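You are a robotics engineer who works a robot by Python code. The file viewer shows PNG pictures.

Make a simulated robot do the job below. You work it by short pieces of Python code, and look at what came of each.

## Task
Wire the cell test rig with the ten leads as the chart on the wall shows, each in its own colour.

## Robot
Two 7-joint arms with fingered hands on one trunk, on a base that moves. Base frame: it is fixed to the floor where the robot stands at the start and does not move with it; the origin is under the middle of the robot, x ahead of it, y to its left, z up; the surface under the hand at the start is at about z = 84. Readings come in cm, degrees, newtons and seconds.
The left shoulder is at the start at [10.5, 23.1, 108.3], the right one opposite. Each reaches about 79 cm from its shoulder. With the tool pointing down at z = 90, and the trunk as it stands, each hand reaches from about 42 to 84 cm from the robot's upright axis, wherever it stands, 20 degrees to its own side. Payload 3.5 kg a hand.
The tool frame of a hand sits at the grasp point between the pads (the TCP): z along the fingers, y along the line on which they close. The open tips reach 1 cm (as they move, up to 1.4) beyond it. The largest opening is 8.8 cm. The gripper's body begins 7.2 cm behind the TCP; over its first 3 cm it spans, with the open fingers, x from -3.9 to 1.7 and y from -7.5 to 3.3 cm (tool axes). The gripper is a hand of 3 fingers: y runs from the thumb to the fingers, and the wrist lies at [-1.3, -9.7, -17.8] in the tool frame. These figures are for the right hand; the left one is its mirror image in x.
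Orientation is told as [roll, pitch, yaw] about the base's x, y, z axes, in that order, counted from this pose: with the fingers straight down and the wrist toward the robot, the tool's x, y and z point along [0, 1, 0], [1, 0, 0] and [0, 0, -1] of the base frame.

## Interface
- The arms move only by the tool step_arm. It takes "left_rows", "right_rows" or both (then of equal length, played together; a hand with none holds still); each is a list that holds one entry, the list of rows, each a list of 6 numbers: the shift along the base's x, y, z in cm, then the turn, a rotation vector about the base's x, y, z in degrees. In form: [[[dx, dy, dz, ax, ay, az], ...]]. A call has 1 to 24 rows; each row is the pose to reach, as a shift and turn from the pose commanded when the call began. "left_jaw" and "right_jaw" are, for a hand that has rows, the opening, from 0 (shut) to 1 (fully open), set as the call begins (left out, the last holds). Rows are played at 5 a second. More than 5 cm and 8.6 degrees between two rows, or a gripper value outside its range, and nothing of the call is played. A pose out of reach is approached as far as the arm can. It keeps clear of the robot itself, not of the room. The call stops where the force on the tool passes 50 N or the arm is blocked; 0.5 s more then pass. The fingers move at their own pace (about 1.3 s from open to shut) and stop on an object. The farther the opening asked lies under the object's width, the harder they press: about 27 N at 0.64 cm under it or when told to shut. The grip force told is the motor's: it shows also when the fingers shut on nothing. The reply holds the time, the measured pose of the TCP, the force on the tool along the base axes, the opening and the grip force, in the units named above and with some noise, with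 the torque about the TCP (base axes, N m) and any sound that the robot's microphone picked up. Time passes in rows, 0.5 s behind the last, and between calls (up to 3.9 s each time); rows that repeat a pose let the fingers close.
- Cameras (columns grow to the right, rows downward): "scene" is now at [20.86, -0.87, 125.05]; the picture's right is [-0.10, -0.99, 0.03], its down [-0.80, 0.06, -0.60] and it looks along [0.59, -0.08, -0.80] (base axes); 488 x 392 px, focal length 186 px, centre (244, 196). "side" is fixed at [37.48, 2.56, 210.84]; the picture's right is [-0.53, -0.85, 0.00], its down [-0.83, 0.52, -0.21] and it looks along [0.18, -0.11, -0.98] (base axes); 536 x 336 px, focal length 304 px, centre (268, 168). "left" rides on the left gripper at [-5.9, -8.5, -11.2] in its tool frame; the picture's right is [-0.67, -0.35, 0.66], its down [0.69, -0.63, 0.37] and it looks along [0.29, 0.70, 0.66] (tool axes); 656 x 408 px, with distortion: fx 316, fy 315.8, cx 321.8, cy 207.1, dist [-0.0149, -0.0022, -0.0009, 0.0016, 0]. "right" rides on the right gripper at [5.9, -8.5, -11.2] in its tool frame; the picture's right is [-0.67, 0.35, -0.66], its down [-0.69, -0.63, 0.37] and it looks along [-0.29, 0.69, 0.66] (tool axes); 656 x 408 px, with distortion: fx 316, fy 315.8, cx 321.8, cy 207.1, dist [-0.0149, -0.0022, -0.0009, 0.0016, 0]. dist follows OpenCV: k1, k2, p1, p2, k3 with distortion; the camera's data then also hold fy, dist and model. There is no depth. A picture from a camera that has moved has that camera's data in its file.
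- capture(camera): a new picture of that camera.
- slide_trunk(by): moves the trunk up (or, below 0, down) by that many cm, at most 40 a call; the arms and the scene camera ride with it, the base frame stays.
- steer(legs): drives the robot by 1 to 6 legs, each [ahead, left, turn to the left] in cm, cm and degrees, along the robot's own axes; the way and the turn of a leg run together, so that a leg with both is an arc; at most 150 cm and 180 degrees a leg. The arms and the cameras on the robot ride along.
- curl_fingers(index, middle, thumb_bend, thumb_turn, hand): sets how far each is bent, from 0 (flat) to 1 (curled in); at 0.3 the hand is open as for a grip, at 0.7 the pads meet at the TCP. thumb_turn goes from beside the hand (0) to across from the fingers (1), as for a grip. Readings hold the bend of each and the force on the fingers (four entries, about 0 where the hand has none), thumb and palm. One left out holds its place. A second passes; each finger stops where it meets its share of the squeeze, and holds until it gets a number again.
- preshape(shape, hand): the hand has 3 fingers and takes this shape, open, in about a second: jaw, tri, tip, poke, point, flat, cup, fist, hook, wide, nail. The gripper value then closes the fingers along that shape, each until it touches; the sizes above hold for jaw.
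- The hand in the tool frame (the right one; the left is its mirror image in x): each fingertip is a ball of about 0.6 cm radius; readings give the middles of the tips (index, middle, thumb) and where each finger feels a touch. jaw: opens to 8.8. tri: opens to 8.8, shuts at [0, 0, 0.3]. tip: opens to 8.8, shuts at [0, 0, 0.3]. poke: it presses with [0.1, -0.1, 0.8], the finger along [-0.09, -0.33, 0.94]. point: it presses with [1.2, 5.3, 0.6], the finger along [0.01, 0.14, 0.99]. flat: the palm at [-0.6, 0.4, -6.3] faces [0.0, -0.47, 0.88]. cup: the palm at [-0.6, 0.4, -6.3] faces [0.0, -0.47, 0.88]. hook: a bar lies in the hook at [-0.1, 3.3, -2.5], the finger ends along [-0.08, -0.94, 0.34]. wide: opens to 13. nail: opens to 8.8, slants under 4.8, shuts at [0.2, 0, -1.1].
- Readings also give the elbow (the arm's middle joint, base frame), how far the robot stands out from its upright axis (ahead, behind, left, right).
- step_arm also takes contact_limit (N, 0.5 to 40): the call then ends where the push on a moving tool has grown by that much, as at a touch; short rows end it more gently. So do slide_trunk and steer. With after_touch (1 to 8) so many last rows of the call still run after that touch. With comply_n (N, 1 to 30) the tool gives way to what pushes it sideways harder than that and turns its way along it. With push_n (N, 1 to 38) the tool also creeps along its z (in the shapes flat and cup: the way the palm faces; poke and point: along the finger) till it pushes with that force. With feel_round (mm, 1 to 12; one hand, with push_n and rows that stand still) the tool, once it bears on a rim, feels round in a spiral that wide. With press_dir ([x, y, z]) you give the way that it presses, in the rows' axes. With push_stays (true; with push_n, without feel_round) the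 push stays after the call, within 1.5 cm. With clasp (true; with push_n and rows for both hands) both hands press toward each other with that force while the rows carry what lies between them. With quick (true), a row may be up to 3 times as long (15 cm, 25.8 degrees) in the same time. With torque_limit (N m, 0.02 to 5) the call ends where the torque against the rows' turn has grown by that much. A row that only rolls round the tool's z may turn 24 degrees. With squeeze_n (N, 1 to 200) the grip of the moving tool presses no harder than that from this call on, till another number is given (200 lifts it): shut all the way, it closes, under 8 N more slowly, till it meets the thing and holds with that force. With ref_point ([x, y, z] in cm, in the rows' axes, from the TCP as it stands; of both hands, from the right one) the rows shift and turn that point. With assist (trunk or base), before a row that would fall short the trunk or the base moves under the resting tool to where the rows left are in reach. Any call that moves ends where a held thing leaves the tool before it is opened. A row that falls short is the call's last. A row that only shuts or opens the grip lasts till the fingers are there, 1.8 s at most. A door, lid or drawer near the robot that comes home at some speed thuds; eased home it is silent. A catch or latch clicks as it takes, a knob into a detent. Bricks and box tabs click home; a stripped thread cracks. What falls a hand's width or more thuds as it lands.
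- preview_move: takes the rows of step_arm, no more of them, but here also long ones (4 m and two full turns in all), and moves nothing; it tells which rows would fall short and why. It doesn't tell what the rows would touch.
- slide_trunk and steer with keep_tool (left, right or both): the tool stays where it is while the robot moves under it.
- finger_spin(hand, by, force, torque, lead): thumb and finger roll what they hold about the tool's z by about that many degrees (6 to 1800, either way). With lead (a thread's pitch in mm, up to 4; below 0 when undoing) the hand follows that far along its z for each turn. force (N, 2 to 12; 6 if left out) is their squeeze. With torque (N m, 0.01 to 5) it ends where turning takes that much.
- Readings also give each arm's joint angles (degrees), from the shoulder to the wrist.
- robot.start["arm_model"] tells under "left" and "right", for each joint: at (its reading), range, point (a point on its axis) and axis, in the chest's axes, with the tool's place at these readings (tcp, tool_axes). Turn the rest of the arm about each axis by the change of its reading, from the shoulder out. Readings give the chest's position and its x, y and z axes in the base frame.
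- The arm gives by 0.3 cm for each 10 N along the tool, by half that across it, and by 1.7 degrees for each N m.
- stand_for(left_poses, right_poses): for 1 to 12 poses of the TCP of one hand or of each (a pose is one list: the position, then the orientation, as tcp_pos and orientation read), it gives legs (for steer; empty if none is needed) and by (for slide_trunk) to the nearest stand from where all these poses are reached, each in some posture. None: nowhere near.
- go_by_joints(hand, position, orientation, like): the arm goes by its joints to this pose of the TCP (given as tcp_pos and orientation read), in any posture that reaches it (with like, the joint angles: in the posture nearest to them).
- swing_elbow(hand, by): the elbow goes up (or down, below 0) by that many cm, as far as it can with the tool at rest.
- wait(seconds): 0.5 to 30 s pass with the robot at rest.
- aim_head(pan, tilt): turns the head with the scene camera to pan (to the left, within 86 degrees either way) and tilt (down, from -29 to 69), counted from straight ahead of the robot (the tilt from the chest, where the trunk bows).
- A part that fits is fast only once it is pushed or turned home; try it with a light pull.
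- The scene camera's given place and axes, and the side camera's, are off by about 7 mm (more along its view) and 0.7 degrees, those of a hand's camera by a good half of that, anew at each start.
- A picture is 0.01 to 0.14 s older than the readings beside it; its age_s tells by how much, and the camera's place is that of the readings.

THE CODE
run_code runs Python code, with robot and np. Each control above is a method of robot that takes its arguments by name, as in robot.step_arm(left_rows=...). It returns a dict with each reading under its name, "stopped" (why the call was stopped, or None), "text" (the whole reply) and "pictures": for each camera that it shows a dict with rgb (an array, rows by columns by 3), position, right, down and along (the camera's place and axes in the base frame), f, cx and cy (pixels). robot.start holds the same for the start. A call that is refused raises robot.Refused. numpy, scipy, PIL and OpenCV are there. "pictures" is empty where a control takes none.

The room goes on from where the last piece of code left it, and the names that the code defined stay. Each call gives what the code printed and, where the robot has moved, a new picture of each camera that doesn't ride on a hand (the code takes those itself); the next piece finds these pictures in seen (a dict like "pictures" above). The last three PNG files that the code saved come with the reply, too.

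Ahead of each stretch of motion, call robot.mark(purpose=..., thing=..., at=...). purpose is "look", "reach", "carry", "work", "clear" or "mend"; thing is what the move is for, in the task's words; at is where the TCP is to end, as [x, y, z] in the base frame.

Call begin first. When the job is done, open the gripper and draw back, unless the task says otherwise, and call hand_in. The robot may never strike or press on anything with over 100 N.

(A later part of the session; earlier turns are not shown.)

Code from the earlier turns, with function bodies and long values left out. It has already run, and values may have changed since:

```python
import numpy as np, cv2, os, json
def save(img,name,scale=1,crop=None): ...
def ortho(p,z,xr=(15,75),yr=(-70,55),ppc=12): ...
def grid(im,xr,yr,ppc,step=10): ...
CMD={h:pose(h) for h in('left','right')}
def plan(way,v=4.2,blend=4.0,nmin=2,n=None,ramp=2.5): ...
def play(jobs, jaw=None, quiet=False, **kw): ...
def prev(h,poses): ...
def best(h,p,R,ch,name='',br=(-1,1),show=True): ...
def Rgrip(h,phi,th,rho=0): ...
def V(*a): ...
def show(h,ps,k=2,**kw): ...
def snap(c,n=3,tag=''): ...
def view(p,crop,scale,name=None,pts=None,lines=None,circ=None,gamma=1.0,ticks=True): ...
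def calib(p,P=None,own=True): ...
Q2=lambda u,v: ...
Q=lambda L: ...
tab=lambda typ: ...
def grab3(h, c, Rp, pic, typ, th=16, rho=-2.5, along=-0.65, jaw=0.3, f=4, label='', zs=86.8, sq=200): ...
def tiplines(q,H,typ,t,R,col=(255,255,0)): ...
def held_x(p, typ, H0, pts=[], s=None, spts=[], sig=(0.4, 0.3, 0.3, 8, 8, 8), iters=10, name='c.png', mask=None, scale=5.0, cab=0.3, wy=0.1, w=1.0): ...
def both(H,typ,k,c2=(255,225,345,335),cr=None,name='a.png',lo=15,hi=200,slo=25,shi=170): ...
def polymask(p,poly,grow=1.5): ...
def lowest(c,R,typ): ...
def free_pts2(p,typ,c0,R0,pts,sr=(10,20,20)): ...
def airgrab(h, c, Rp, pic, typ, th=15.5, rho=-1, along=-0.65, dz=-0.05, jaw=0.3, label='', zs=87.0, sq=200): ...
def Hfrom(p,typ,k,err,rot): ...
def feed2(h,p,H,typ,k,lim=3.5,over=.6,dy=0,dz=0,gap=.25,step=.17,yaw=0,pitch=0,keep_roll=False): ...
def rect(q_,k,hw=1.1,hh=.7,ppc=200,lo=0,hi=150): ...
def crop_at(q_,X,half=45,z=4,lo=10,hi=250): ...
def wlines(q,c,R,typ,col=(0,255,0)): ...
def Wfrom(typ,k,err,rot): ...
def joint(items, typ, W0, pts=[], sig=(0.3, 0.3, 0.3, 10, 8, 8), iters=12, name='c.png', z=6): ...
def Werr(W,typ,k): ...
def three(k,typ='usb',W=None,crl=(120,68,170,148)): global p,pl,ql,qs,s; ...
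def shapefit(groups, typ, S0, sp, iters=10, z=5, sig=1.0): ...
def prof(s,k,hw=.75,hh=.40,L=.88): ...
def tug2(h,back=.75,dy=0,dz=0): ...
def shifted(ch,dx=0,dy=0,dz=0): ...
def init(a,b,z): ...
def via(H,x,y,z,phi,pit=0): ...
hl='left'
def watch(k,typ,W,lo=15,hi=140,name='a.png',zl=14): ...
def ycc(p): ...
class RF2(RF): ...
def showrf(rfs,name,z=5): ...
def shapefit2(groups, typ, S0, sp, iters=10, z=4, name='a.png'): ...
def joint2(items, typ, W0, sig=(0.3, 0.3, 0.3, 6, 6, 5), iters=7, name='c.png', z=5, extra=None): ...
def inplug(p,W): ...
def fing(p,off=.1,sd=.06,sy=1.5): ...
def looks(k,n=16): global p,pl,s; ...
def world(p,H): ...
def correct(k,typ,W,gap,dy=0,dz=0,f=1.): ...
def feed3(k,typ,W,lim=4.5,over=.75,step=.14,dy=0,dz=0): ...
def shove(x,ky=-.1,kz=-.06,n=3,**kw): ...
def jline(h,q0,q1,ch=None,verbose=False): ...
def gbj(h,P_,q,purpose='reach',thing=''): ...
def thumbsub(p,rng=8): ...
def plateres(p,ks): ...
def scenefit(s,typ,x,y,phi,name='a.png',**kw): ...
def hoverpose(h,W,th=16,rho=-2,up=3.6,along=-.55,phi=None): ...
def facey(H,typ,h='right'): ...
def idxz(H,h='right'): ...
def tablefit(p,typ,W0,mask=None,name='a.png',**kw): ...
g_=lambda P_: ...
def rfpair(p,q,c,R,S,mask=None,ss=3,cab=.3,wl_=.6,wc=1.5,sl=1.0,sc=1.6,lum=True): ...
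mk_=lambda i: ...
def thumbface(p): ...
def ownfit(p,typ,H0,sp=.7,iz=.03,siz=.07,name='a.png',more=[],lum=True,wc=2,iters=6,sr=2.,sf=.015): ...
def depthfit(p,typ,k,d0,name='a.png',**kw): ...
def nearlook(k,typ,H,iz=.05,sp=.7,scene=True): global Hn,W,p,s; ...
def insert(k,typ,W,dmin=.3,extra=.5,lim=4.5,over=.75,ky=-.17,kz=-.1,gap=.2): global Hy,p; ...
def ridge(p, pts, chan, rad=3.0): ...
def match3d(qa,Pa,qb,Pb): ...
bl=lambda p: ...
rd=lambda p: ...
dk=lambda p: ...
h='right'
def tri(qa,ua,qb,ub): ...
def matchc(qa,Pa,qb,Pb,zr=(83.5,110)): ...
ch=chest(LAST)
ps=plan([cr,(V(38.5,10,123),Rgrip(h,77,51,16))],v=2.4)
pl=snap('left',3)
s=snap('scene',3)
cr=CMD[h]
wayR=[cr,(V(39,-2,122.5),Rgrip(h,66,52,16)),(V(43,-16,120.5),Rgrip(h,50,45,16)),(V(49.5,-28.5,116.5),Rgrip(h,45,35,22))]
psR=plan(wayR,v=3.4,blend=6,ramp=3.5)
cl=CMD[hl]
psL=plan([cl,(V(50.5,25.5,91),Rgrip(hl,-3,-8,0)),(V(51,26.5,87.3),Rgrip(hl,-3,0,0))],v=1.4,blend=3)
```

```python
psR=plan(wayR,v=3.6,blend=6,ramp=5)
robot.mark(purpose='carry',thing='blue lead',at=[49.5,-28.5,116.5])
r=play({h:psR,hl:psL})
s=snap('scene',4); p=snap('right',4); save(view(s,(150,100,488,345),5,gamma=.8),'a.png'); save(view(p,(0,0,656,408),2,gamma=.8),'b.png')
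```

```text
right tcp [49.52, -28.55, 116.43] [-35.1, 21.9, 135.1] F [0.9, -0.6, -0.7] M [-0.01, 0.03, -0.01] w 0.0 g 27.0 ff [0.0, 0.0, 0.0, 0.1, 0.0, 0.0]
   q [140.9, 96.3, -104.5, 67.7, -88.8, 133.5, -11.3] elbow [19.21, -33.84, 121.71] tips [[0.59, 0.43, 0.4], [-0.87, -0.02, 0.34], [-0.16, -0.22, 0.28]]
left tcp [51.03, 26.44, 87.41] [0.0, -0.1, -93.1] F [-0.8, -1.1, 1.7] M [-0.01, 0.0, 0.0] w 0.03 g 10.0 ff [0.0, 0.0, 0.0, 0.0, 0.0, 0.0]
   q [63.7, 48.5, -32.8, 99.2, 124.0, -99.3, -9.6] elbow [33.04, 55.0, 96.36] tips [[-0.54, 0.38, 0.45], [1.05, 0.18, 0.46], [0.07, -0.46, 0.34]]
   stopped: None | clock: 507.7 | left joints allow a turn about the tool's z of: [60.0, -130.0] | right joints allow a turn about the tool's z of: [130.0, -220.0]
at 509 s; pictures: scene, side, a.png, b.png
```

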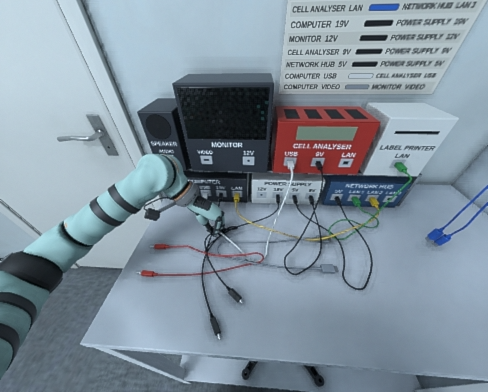

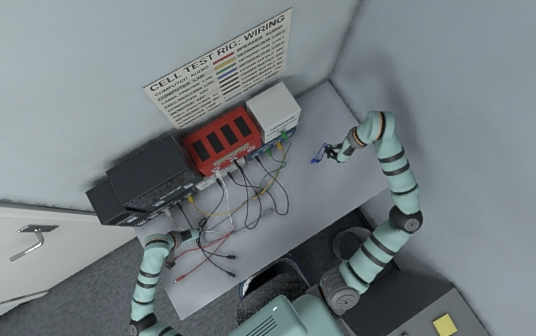

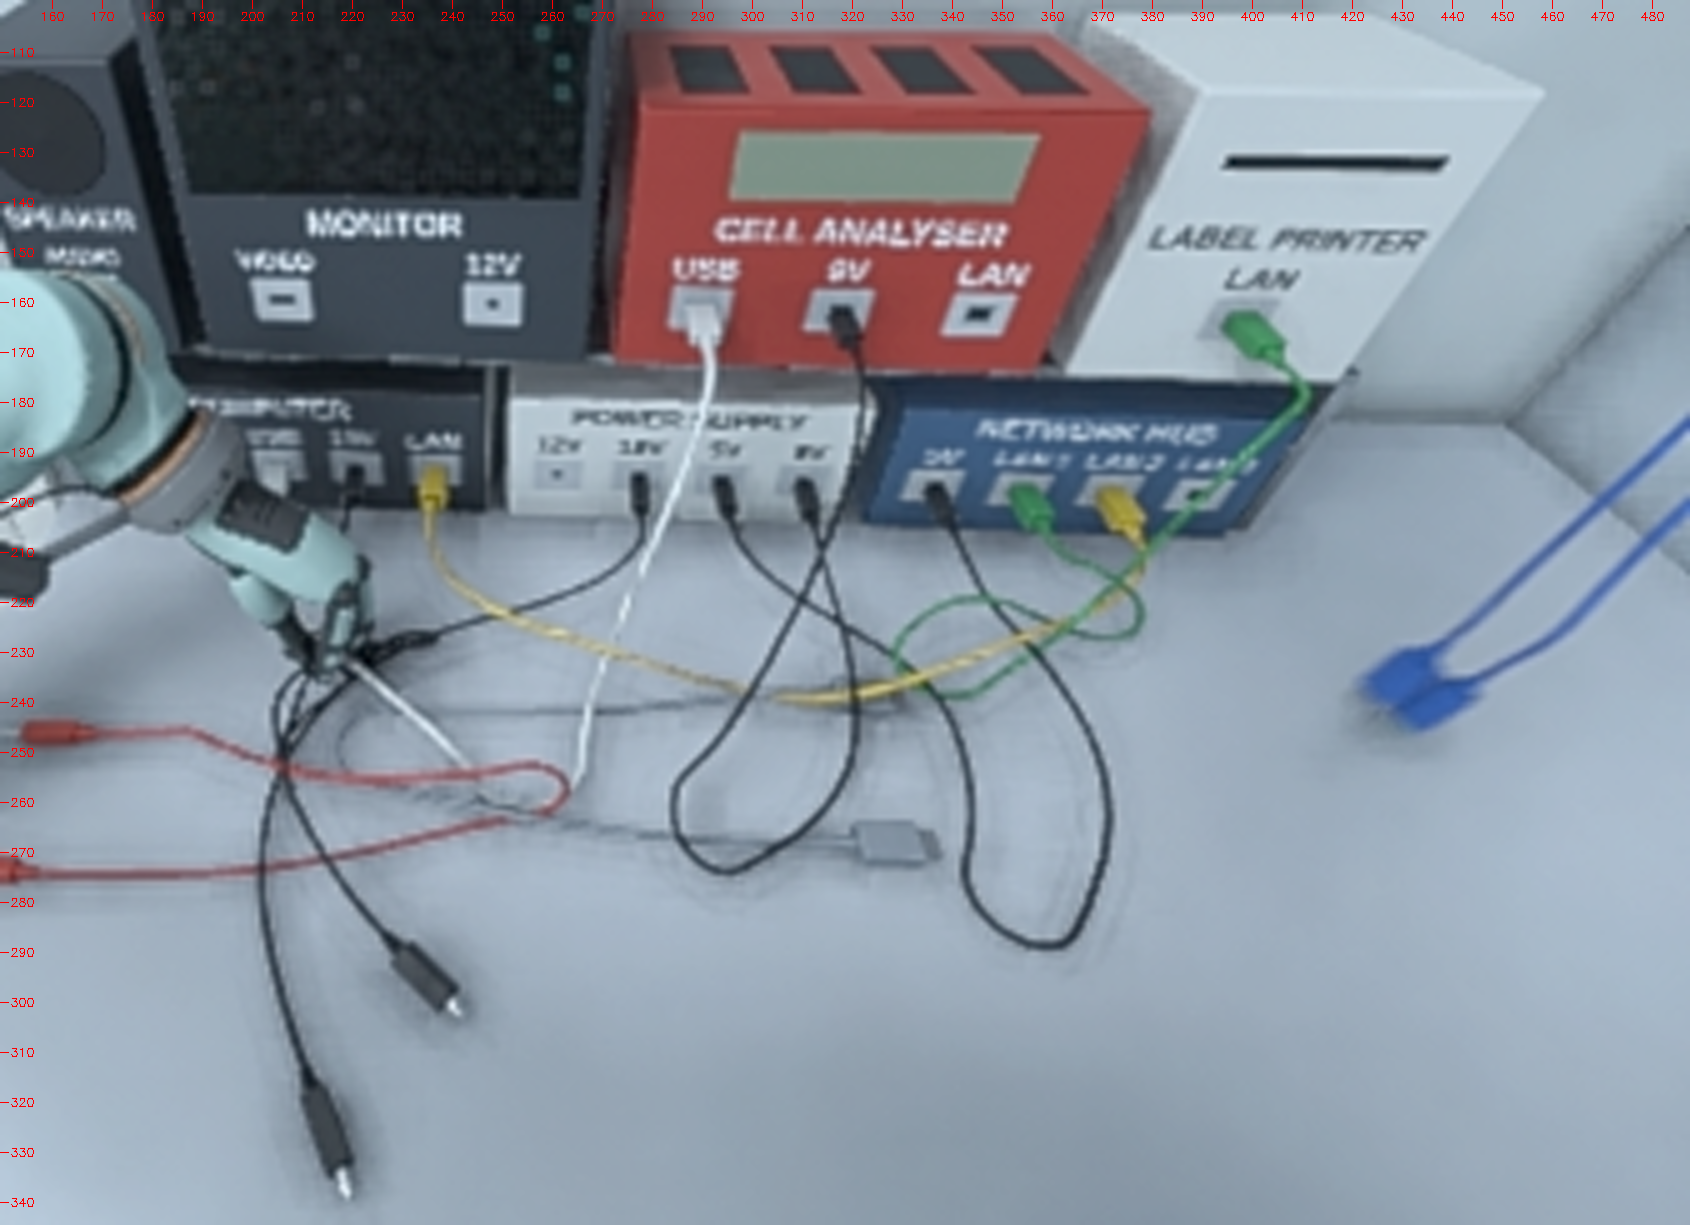

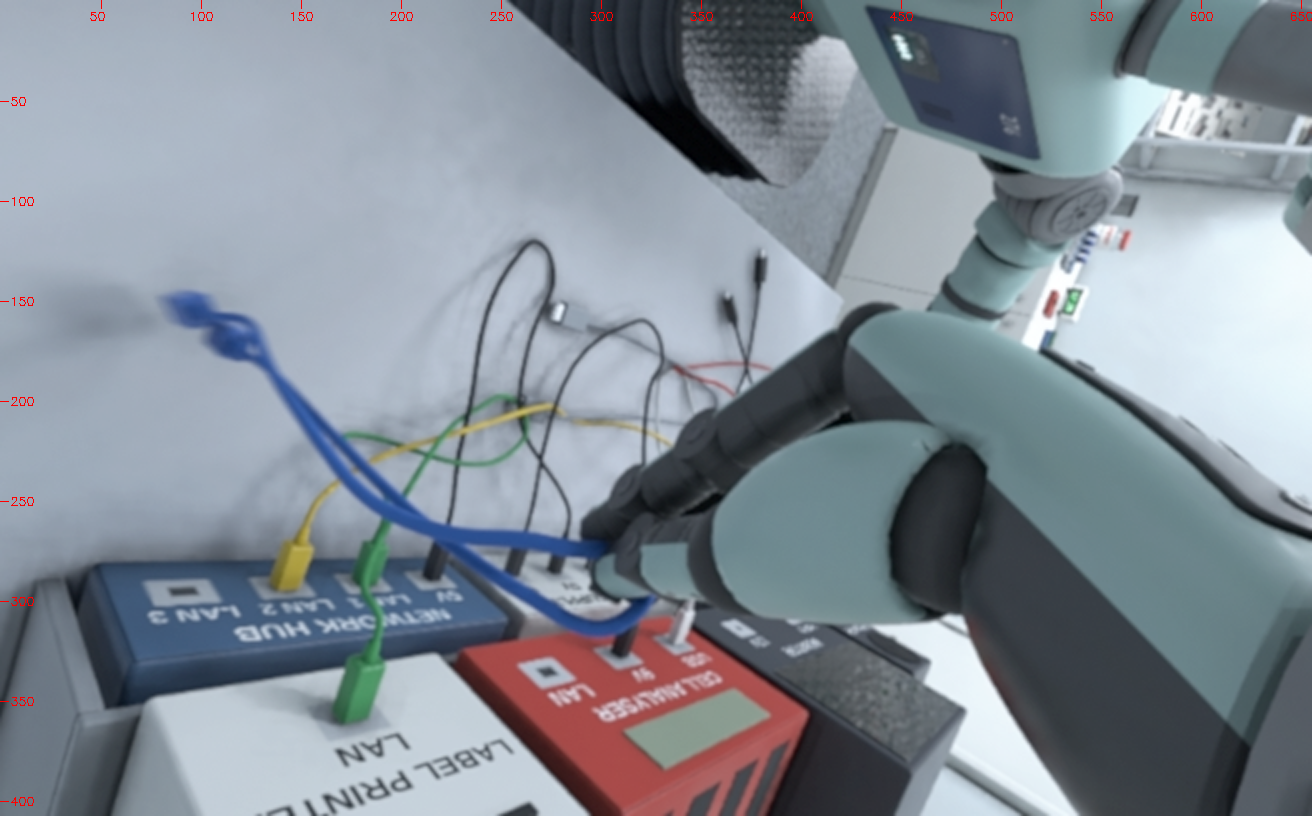

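```python
s=snap('scene',6); p=snap('right',6); qs,qp=calib(s),calib(p)
save(view(s,(400,170,488,270),10,gamma=.8),'a.png'); save(view(p,(50,120,200,250),7,gamma=.8),'b.png')
print(tri(qs,(430,235),qp,(113,168)),tri(qs,(436,240),qp,(94,154)),tri(qs,(430,235),qp,(94,154)))
for P,os in [((50,-29,115),[(45,15,25),(35,15,20),(35,10,25),(50,10,30),(25,10,20),(60,10,35)]),((44,-28,112),[(45,10,20),(55,5,25),(65,5,25)]),((33,-25,103),[(65,5,15),(70,0,15)]),((26,-23,92),[(70,0,5),(75,0,10)]),((27.5,-23.5,86),[(70,0,0),(75,0,10)])]:
    for o in os: best(h,V(*P),Rgrip(h,*o),ch,name=str((P,o)),br=(1,))
```

```text
(array([ 51.6, -28.3,  89.1]), np.float64(0.27)) (array([ 50.9, -29.9,  88.1]), np.float64(0.34)) (array([ 51.6, -29.5,  88.1]), np.float64(1.83))
((50, -29, 115), (45, 15, 25)) r | m25 [145, 88, -114, 66, -101, 138, -6] el[22, -32, 124] J7 -15..-4
((50, -29, 115), (35, 15, 20)) r | m26 [144, 87, -115, 63, -97, 138, 4] el[22, -31, 124] J7 -8..3
((50, -29, 115), (35, 10, 25)) r | m25 [145, 86, -114, 66, -102, 138, 8] el[23, -31, 125] J7 -3..8
((50, -29, 115), (50, 10, 30)) r | m24 [146, 88, -113, 70, -107, 139, -6] el[22, -31, 124] J7 -103..-4
((50, -29, 115), (25, 10, 20)) r | m26 [144, 86, -115, 63, -97, 137, 17] el[23, -31, 125] J7 3..17
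((50, -29, 115), (60, 10, 35)) r | m25 [142, 91, -105, 75, -112, 139, -14] el[21, -32, 123] J7 -111..-10
((44, -28, 112), (45, 10, 20)) r | m21 [145, 98, -110, 83, -105, 143, 3] el[18, -34, 122] J7 -7..4
((44, -28, 112), (55, 5, 25)) r | m19 [151, 97, -116, 87, -111, 145, -5] el[18, -34, 123] J7 -14..-1
((44, -28, 112), (65, 5, 25)) r | m15 [151, 96, -116, 87, -115, 149, -18] el[18, -34, 123] J7 -25..-13
((33, -25, 103), (65, 5, 15)) r | m28 [70, 119, -43, 115, -91, 133, 1] el[10, -36, 119] J7 -7..0
((33, -25, 103), (70, 0, 15)) r | m28 [48, 119, -21, 115, -95, 136, -2] el[11, -36, 120] J7 -9..-1
((26, -23, 92), (70, 0, 5)) r | m13 [28, 131, -30, 131, -71, 98, 7] el[11, -33, 125] J7 -2..11
((26, -23, 92), (75, 0, 10)) r | m9 [29, 136, -31, 135, -70, 90, 5] el[10, -31, 127] J7 -5..9
((27.5, -23.5, 86), (70, 0, 0)) r | m22 [3, 102, -1, 122, -97, 119, 11] el[13, -38, 112] J7 -4..11
((27.5, -23.5, 86), (75, 0, 10)) r | m13 [7, 129, -18, 131, -74, 81, 12] el[14, -33, 124] J7 5..15
at 510 s; pictures: a.png, b.png
```

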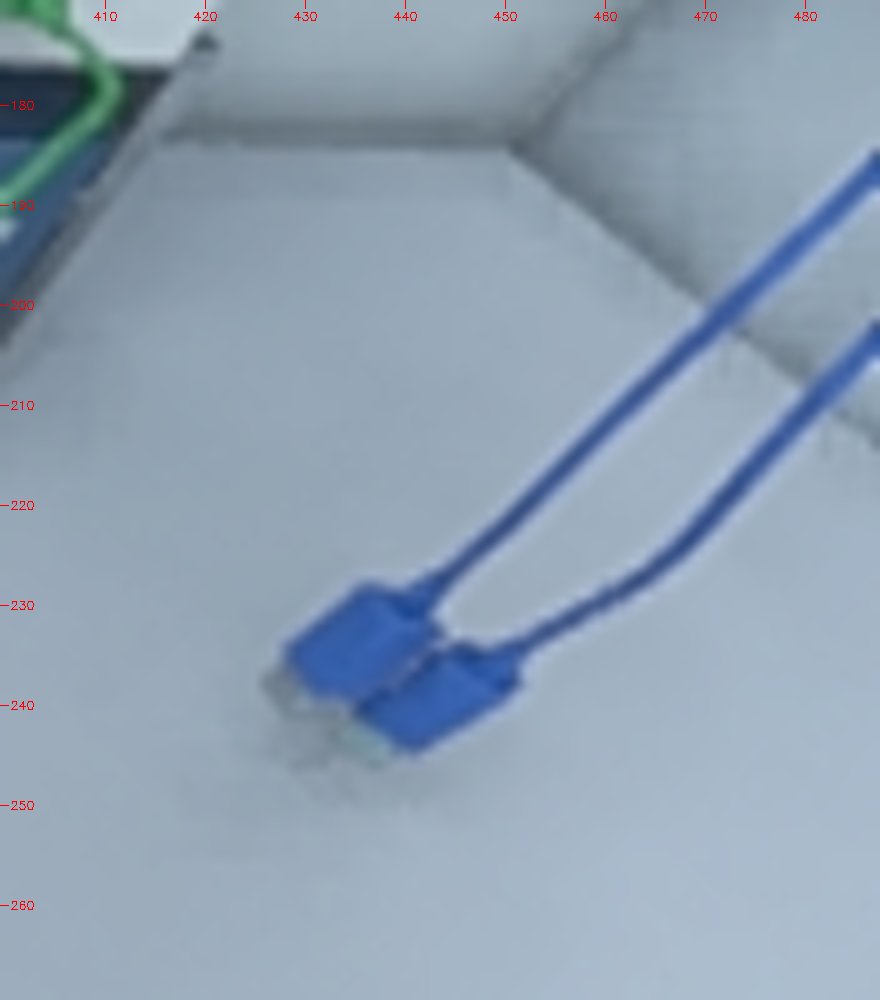

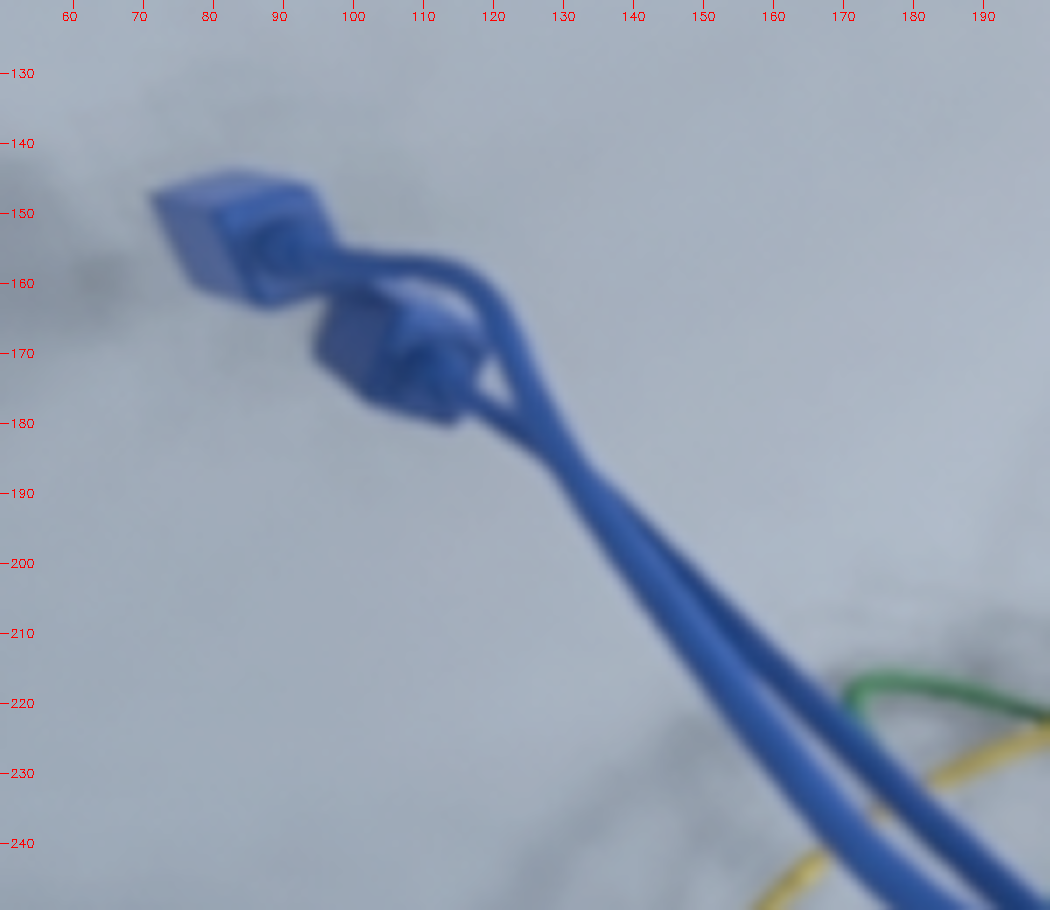

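```python
cr=CMD[h]; R1=cr[1]
ps1=plan([cr,(V(49.5,-28.5,114.9),R1),(V(49.3,-24,114.8),R1)],v=.9,blend=.6,ramp=1.5)
way2=[ps1[-1],(V(48.8,-24,113.3),R1),(V(43,-25,112.3),Rgrip(h,52,25,22)),(V(34.5,-25.5,108),Rgrip(h,62,14,20)),(V(29,-26,101),Rgrip(h,68,6,12)),(V(27,-26,93.5),Rgrip(h,72,0,5)),(V(28,-26,86.3),Rgrip(h,75,0,0))]
ps2=plan(way2,v=3,blend=4,ramp=3); ps=ps1+ps2; show(h,ps,k=2); r_=prev(h,ps)
```

```text
[ 49.5 -28.5 116.1] [128.  96. -88.  68. -93. 135. -10.] 0.0 el [ 20. -35. 120.] wr [ 45. -37. 134.]
[ 49.5 -27.8 114.9] [121.  97. -81.  72. -92. 132.  -6.] 0.0 el [ 20. -35. 119.] wr [ 45. -37. 133.]
[ 49.4 -26.  114.8] [119.  98. -77.  76. -90. 129.  -1.] 0.0 el [ 20. -35. 119.] wr [ 45. -35. 133.]
[ 49.3 -24.2 114.8] [117.  98. -75.  79. -87. 126.   5.] 0.0 el [ 20. -35. 119.] wr [ 45. -33. 133.]
[ 49.1 -24.  114.3] [115.  98. -73.  81. -87. 125.   6.] 0.0 el [ 20. -35. 119.] wr [ 45. -33. 132.]
[ 45.8 -24.5 112.8] [113. 103. -72.  88. -90. 129.   5.] 0.0 el [ 17. -36. 118.] wr [ 43. -32. 131.]
[ 40.3 -25.2 110.9] [109. 109. -67.  98. -95. 138.  -0.] 0.0 el [ 14. -37. 118.] wr [ 40. -31. 130.]
[ 35.2 -25.5 108.2] [ 89. 117. -52. 108. -93. 138.  -4.] 0.0 el [ 10. -37. 118.] wr [ 36. -30. 128.]
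[ 31.3 -25.8 104. ] [ 65. 127. -41. 116. -83. 127.  -6.] 0.0 el [  7. -35. 122.] wr [ 35. -29. 124.]
[ 28.5 -26.   99.1] [ 57. 130. -44. 123. -81. 120.  -5.] 0.0 el [  7. -34. 123.] wr [ 34. -28. 118.]
[ 27.2 -26.   93.4] [ 46. 125. -42. 126. -83. 113.  -1.] 0.0 el [  9. -35. 122.] wr [ 35. -27. 112.]
[ 27.7 -26.   88.2] [ 32. 116. -35. 123. -89. 112.   2.] 0.0 el [ 13. -37. 118.] wr [ 37. -27. 106.]
[ 28.  -26.   86.3] [ 28. 111. -31. 121. -93. 114.   2.] 0.0 el [ 13. -38. 116.] wr [ 38. -27. 104.]
25 rows; max step 2.92 4.59 4.59
every row is in reach
right fingertips at the last pose, as now bent (base frame): [[27.4, -26.5, 85.8], [28.1, -25.2, 85.8], [28.2, -25.9, 85.9]]
at 510 s; pictures: scene, side
```

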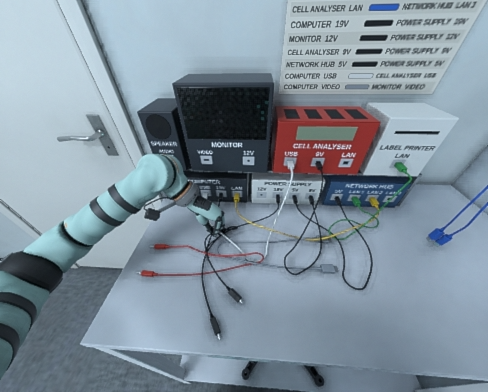

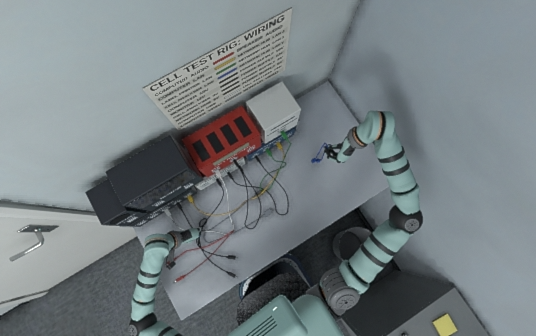

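```python
cl=CMD[hl]; psL=[cl]*4+plan([cl,(V(50.5,27,93),cl[1]),(V(46,32,100),Rgrip(hl,-3,5,0))],v=2.5,blend=4)
robot.mark(purpose='carry',thing='blue lead',at=[28,-26,86.3])
r=play({h:ps1+ps2[1:],hl:psL},jaw={hl:.34})
s=snap('scene',8); p=snap('right',4); save(view(s,(150,130,488,392),5,gamma=.8),'a.png'); save(view(p,(0,0,656,408),2,gamma=.8),'b.png')
```

```text
right tcp [27.91, -26.11, 86.44] [-0.1, -0.2, 165.1] F [0.2, -0.1, 0.2] M [0.0, -0.01, 0.01] w 0.0 g 26.6 ff [0.0, 0.1, 0.1, 0.0, 0.0, 0.0]
   q [121.5, 112.0, -127.1, 122.6, -100.4, 115.8, 0.8] elbow [13.03, -37.48, 115.52] tips [[0.59, 0.43, 0.4], [-0.87, -0.02, 0.34], [-0.02, -0.14, 0.24]]
left tcp [46.06, 31.99, 100.07] [5.1, 0.2, -93.4] F [0.7, -0.6, -0.5] M [0.0, 0.0, 0.05] w 2.91 g 0.2 ff [0.1, 0.1, 0.0, 0.0, 0.0, 0.1]
   q [69.6, 66.6, -24.4, 112.0, 142.5, -103.5, -1.3] elbow [30.17, 61.07, 104.29] tips [[-0.54, 2.09, 0.41], [0.83, 2.06, 0.3], [-0.06, -2.18, 0.29]]
   stopped: None | clock: 515.8 | left joints allow a turn about the tool's z of: [30.0, -130.0] | right joints allow a turn about the tool's z of: [140.0, -70.0]
at 516 s; pictures: scene, side, a.png, b.png
```

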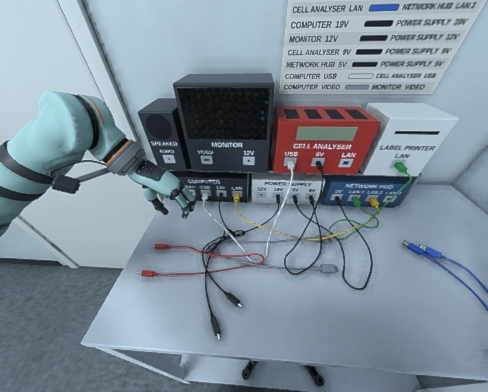

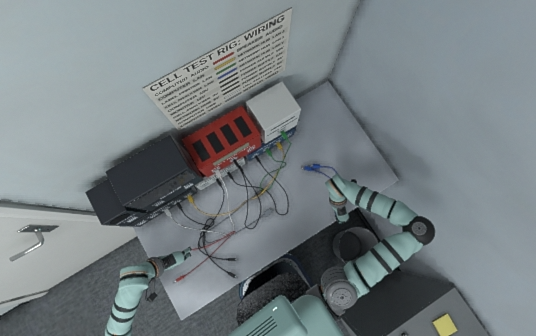

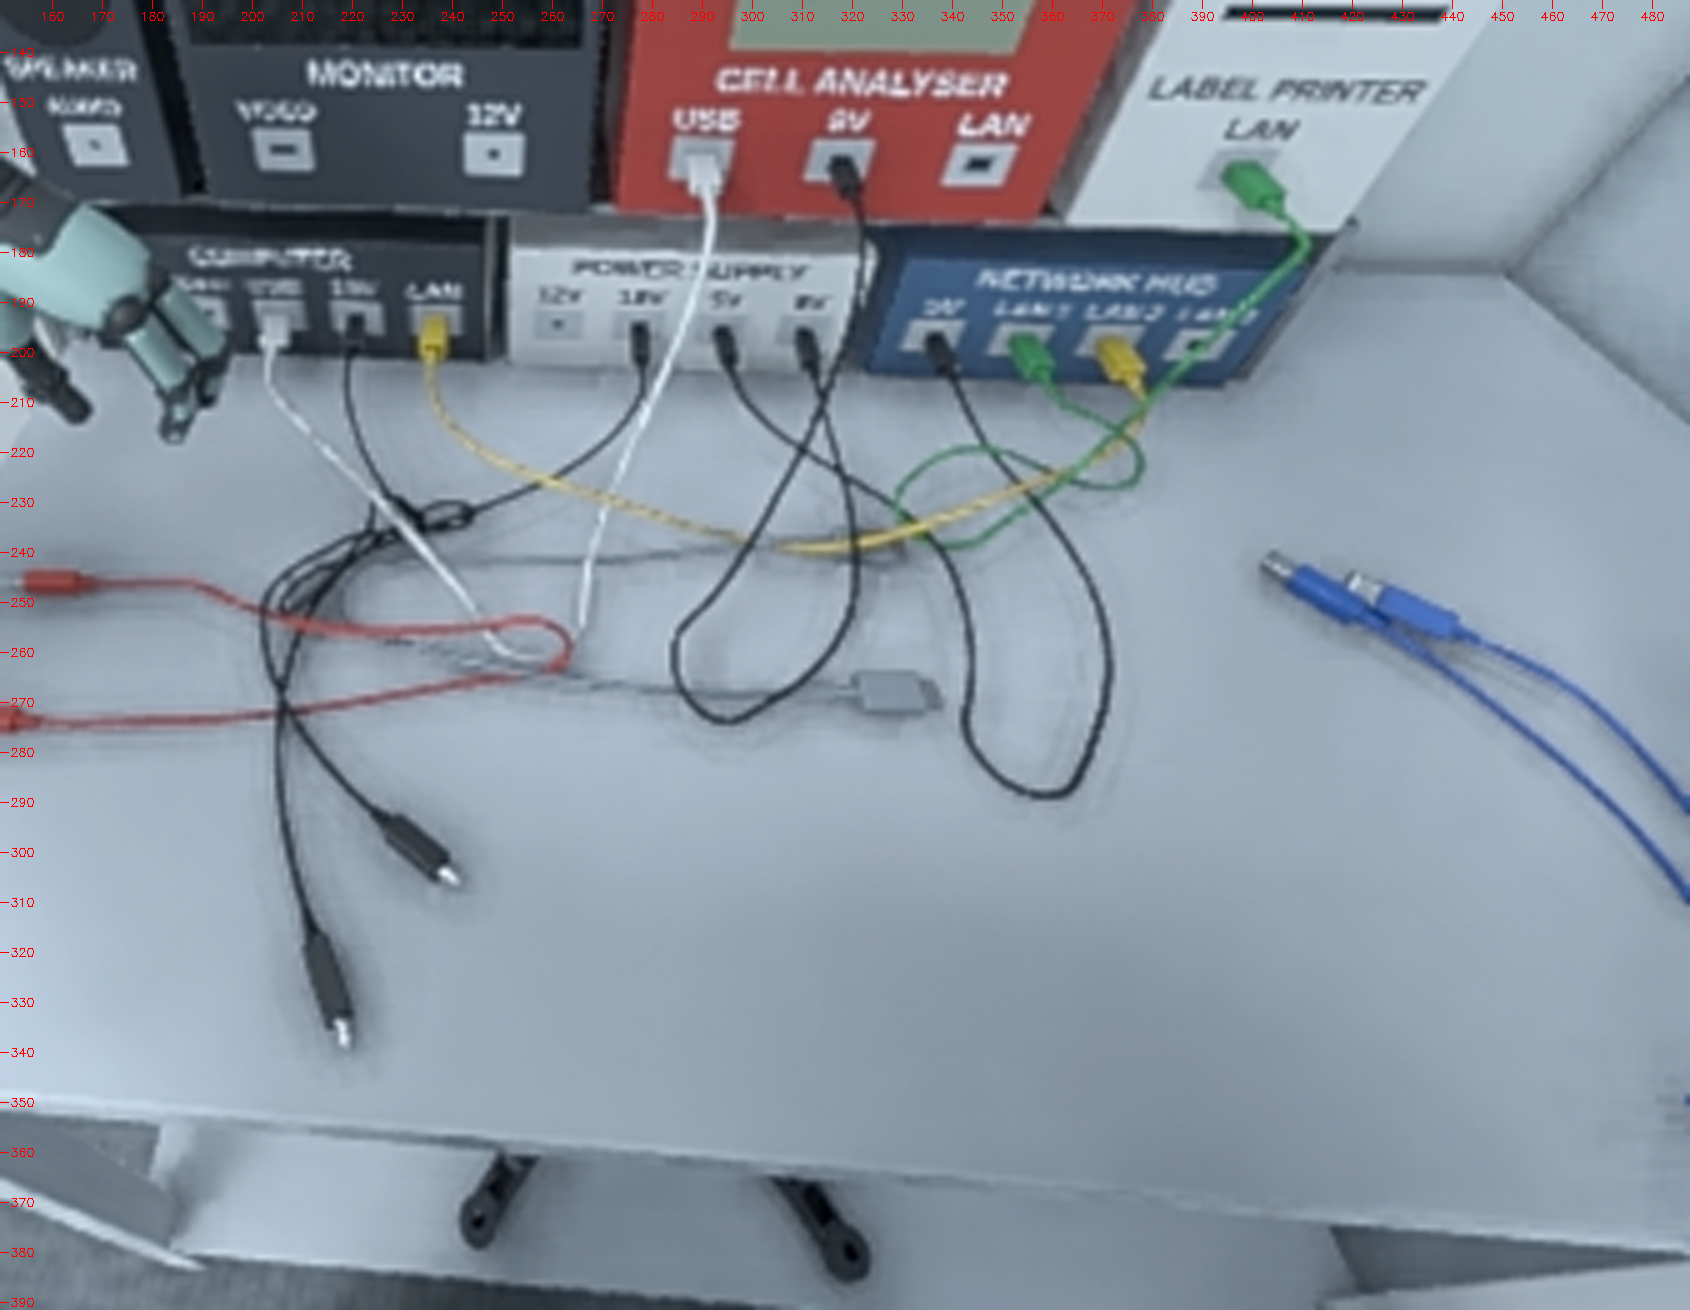

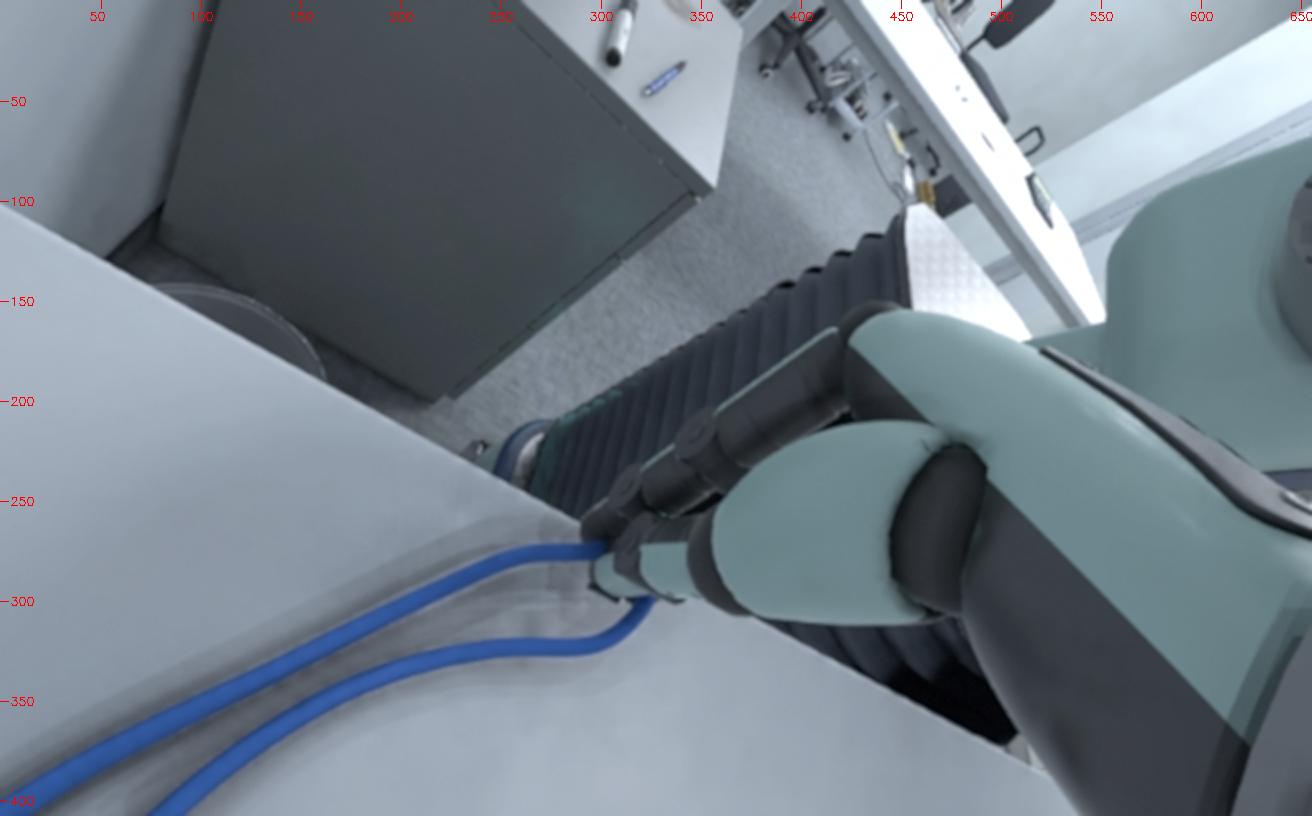

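```python
s=snap('scene',30); sd=snap('side',30); qs=calib(s)
xr=(40,60); yr=(-38,-18)
save(np.hstack([grid(ortho(calib(s),85.0,xr,yr,45),xr,yr,45),grid(ortho(calib(sd),85.0,xr,yr,45),xr,yr,45)]),'a.png')
save(view(s,(395,230,470,275),22,gamma=.8),'b.png')
```

```text
at 516 s; pictures: a.png, b.png
```

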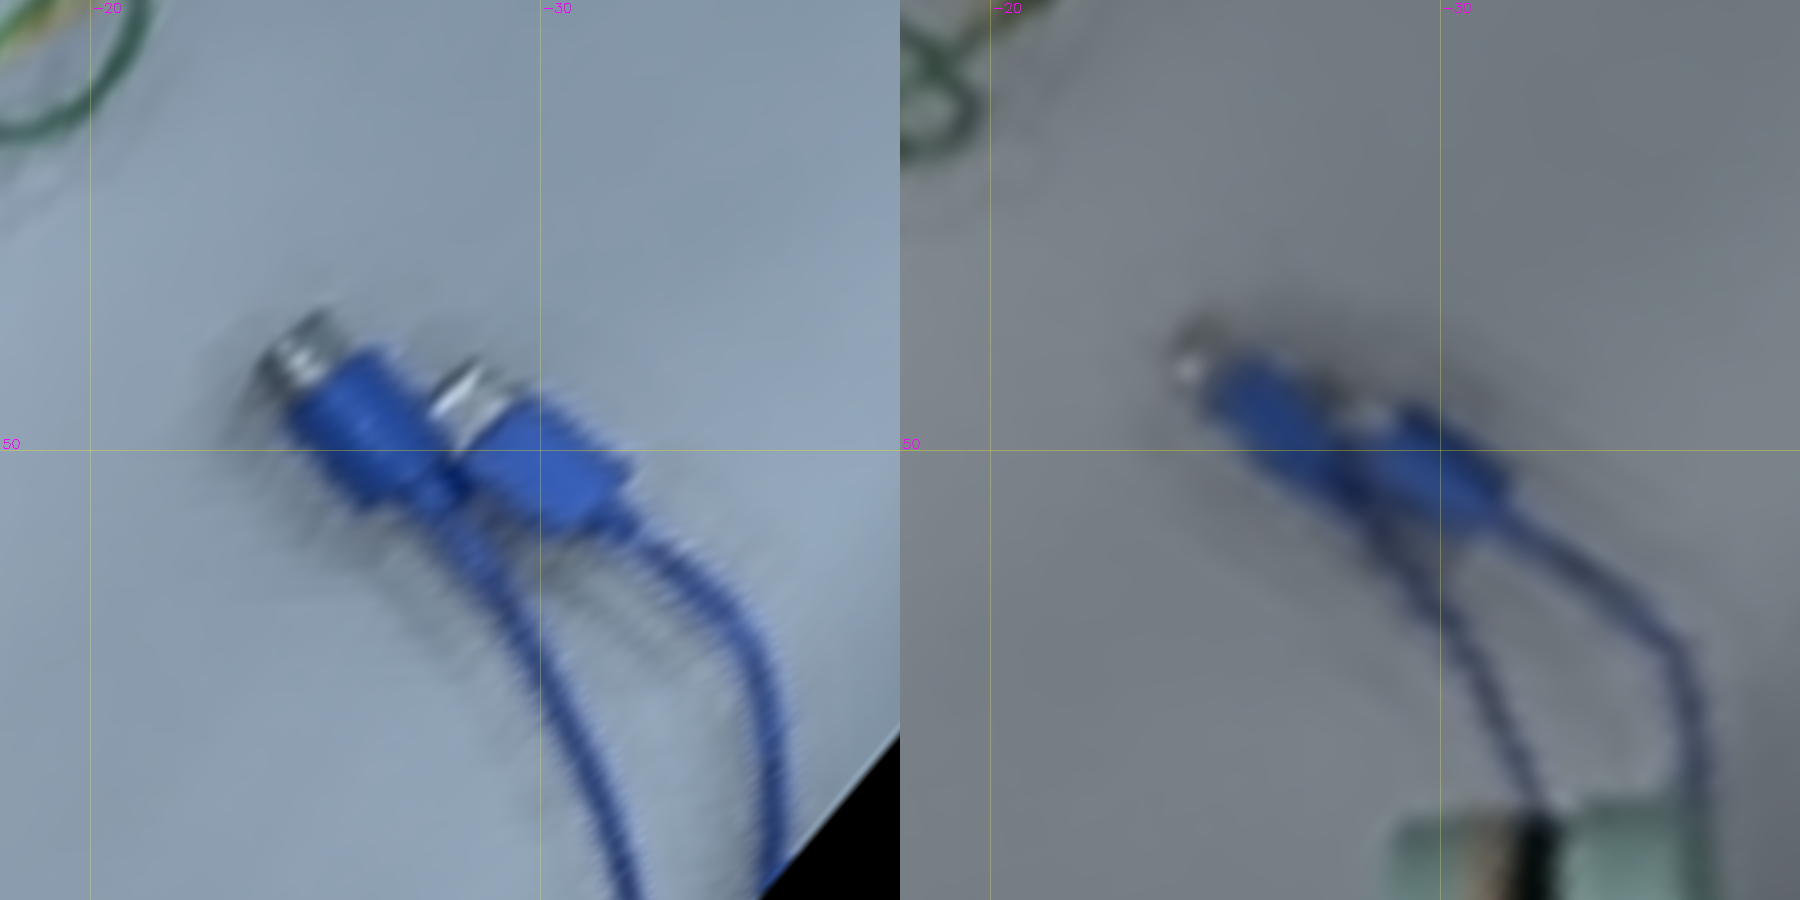

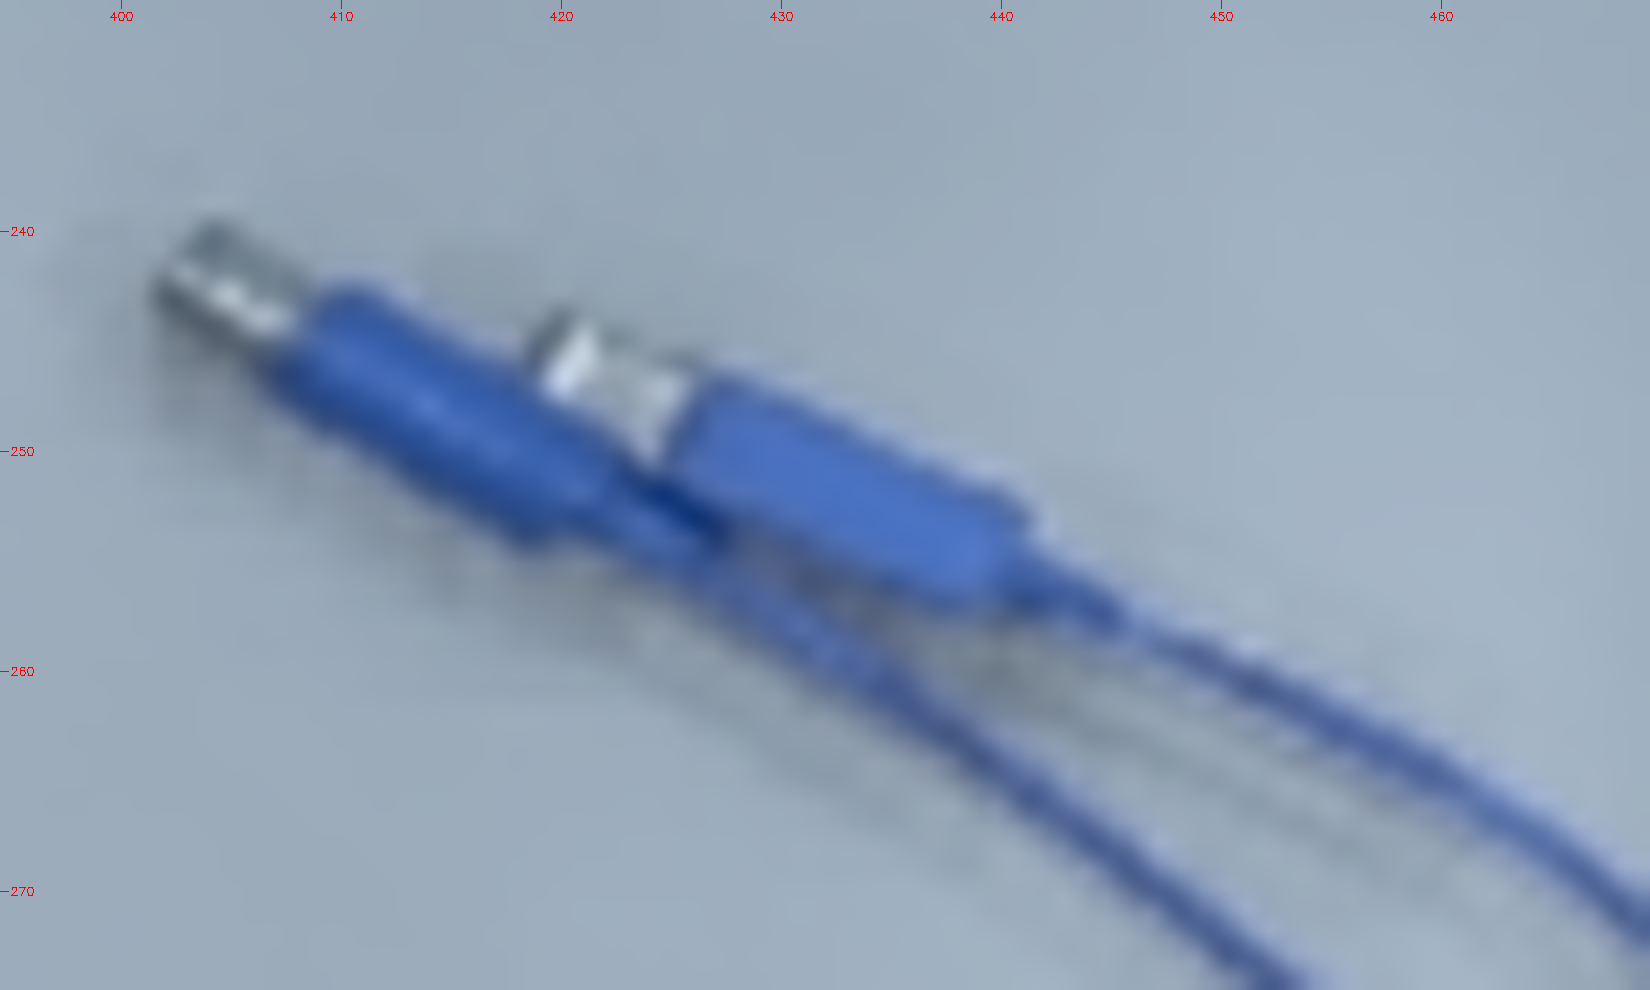

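```python
cr=CMD[h]
ps=plan([cr,(V(27,-23.5,86.2),Rgrip(h,25,0,0))],v=3.2); show(h,ps,k=3); r_=prev(h,ps)
robot.mark(purpose='carry',thing='blue lead',at=[27,-23.5,86.2])
r=play({h:ps})
s=snap('scene',30); sd=snap('side',30); xr=(36,60); yr=(-38,-18)
save(np.hstack([grid(ortho(calib(s),85.0,xr,yr,40),xr,yr,40),grid(ortho(calib(sd),85.0,xr,yr,40),xr,yr,40)]),'a.png'); p=snap('right',4); save(view(p,(0,0,656,408),2,gamma=.8),'b.png')
```

```text
[ 27.9 -25.8  86.3] [ 80. 111. -85. 123. -93. 112.   6.] 0.0 el [ 13. -38. 116.] wr [ 37. -28. 104.]
[ 27.6 -24.9  86.3] [ 62. 115. -70. 122. -79. 100.  20.] 0.0 el [ 12. -37. 117.] wr [ 36. -30. 104.]
[ 27.2 -24.   86.2] [ 53. 121. -65. 124. -66.  86.  32.] 0.0 el [ 10. -37. 119.] wr [ 34. -31. 104.]
[ 27.  -23.5  86.2] [ 49. 124. -65. 125. -57.  78.  39.] 0.0 el [  9. -36. 120.] wr [ 32. -32. 104.]
11 rows; max step 0.32 5.89 5.89
every row is in reach
right fingertips at the last pose, as now bent (base frame): [[26.2, -23.5, 85.7], [27.7, -23.2, 85.7], [27.1, -23.7, 85.8]]
right tcp [26.92, -23.63, 86.18] [0.4, 0.0, 115.0] F [0.8, 0.5, -0.3] M [0.02, -0.01, 0.0] w 0.0 g 26.7 ff [0.1, 0.0, 0.0, 0.0, 0.0, 0.0]
   q [118.6, 126.3, -125.4, 125.0, -80.5, 93.5, 45.1] elbow [5.39, -37.42, 113.96] tips [[0.59, 0.43, 0.4], [-0.93, 0.08, 0.39], [-0.24, -0.22, 0.29]]
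   stopped: None | clock: 518.3 | right joints allow a turn about the tool's z of: [80.0, -110.0]
at 518 s; pictures: scene, side, a.png, b.png
```

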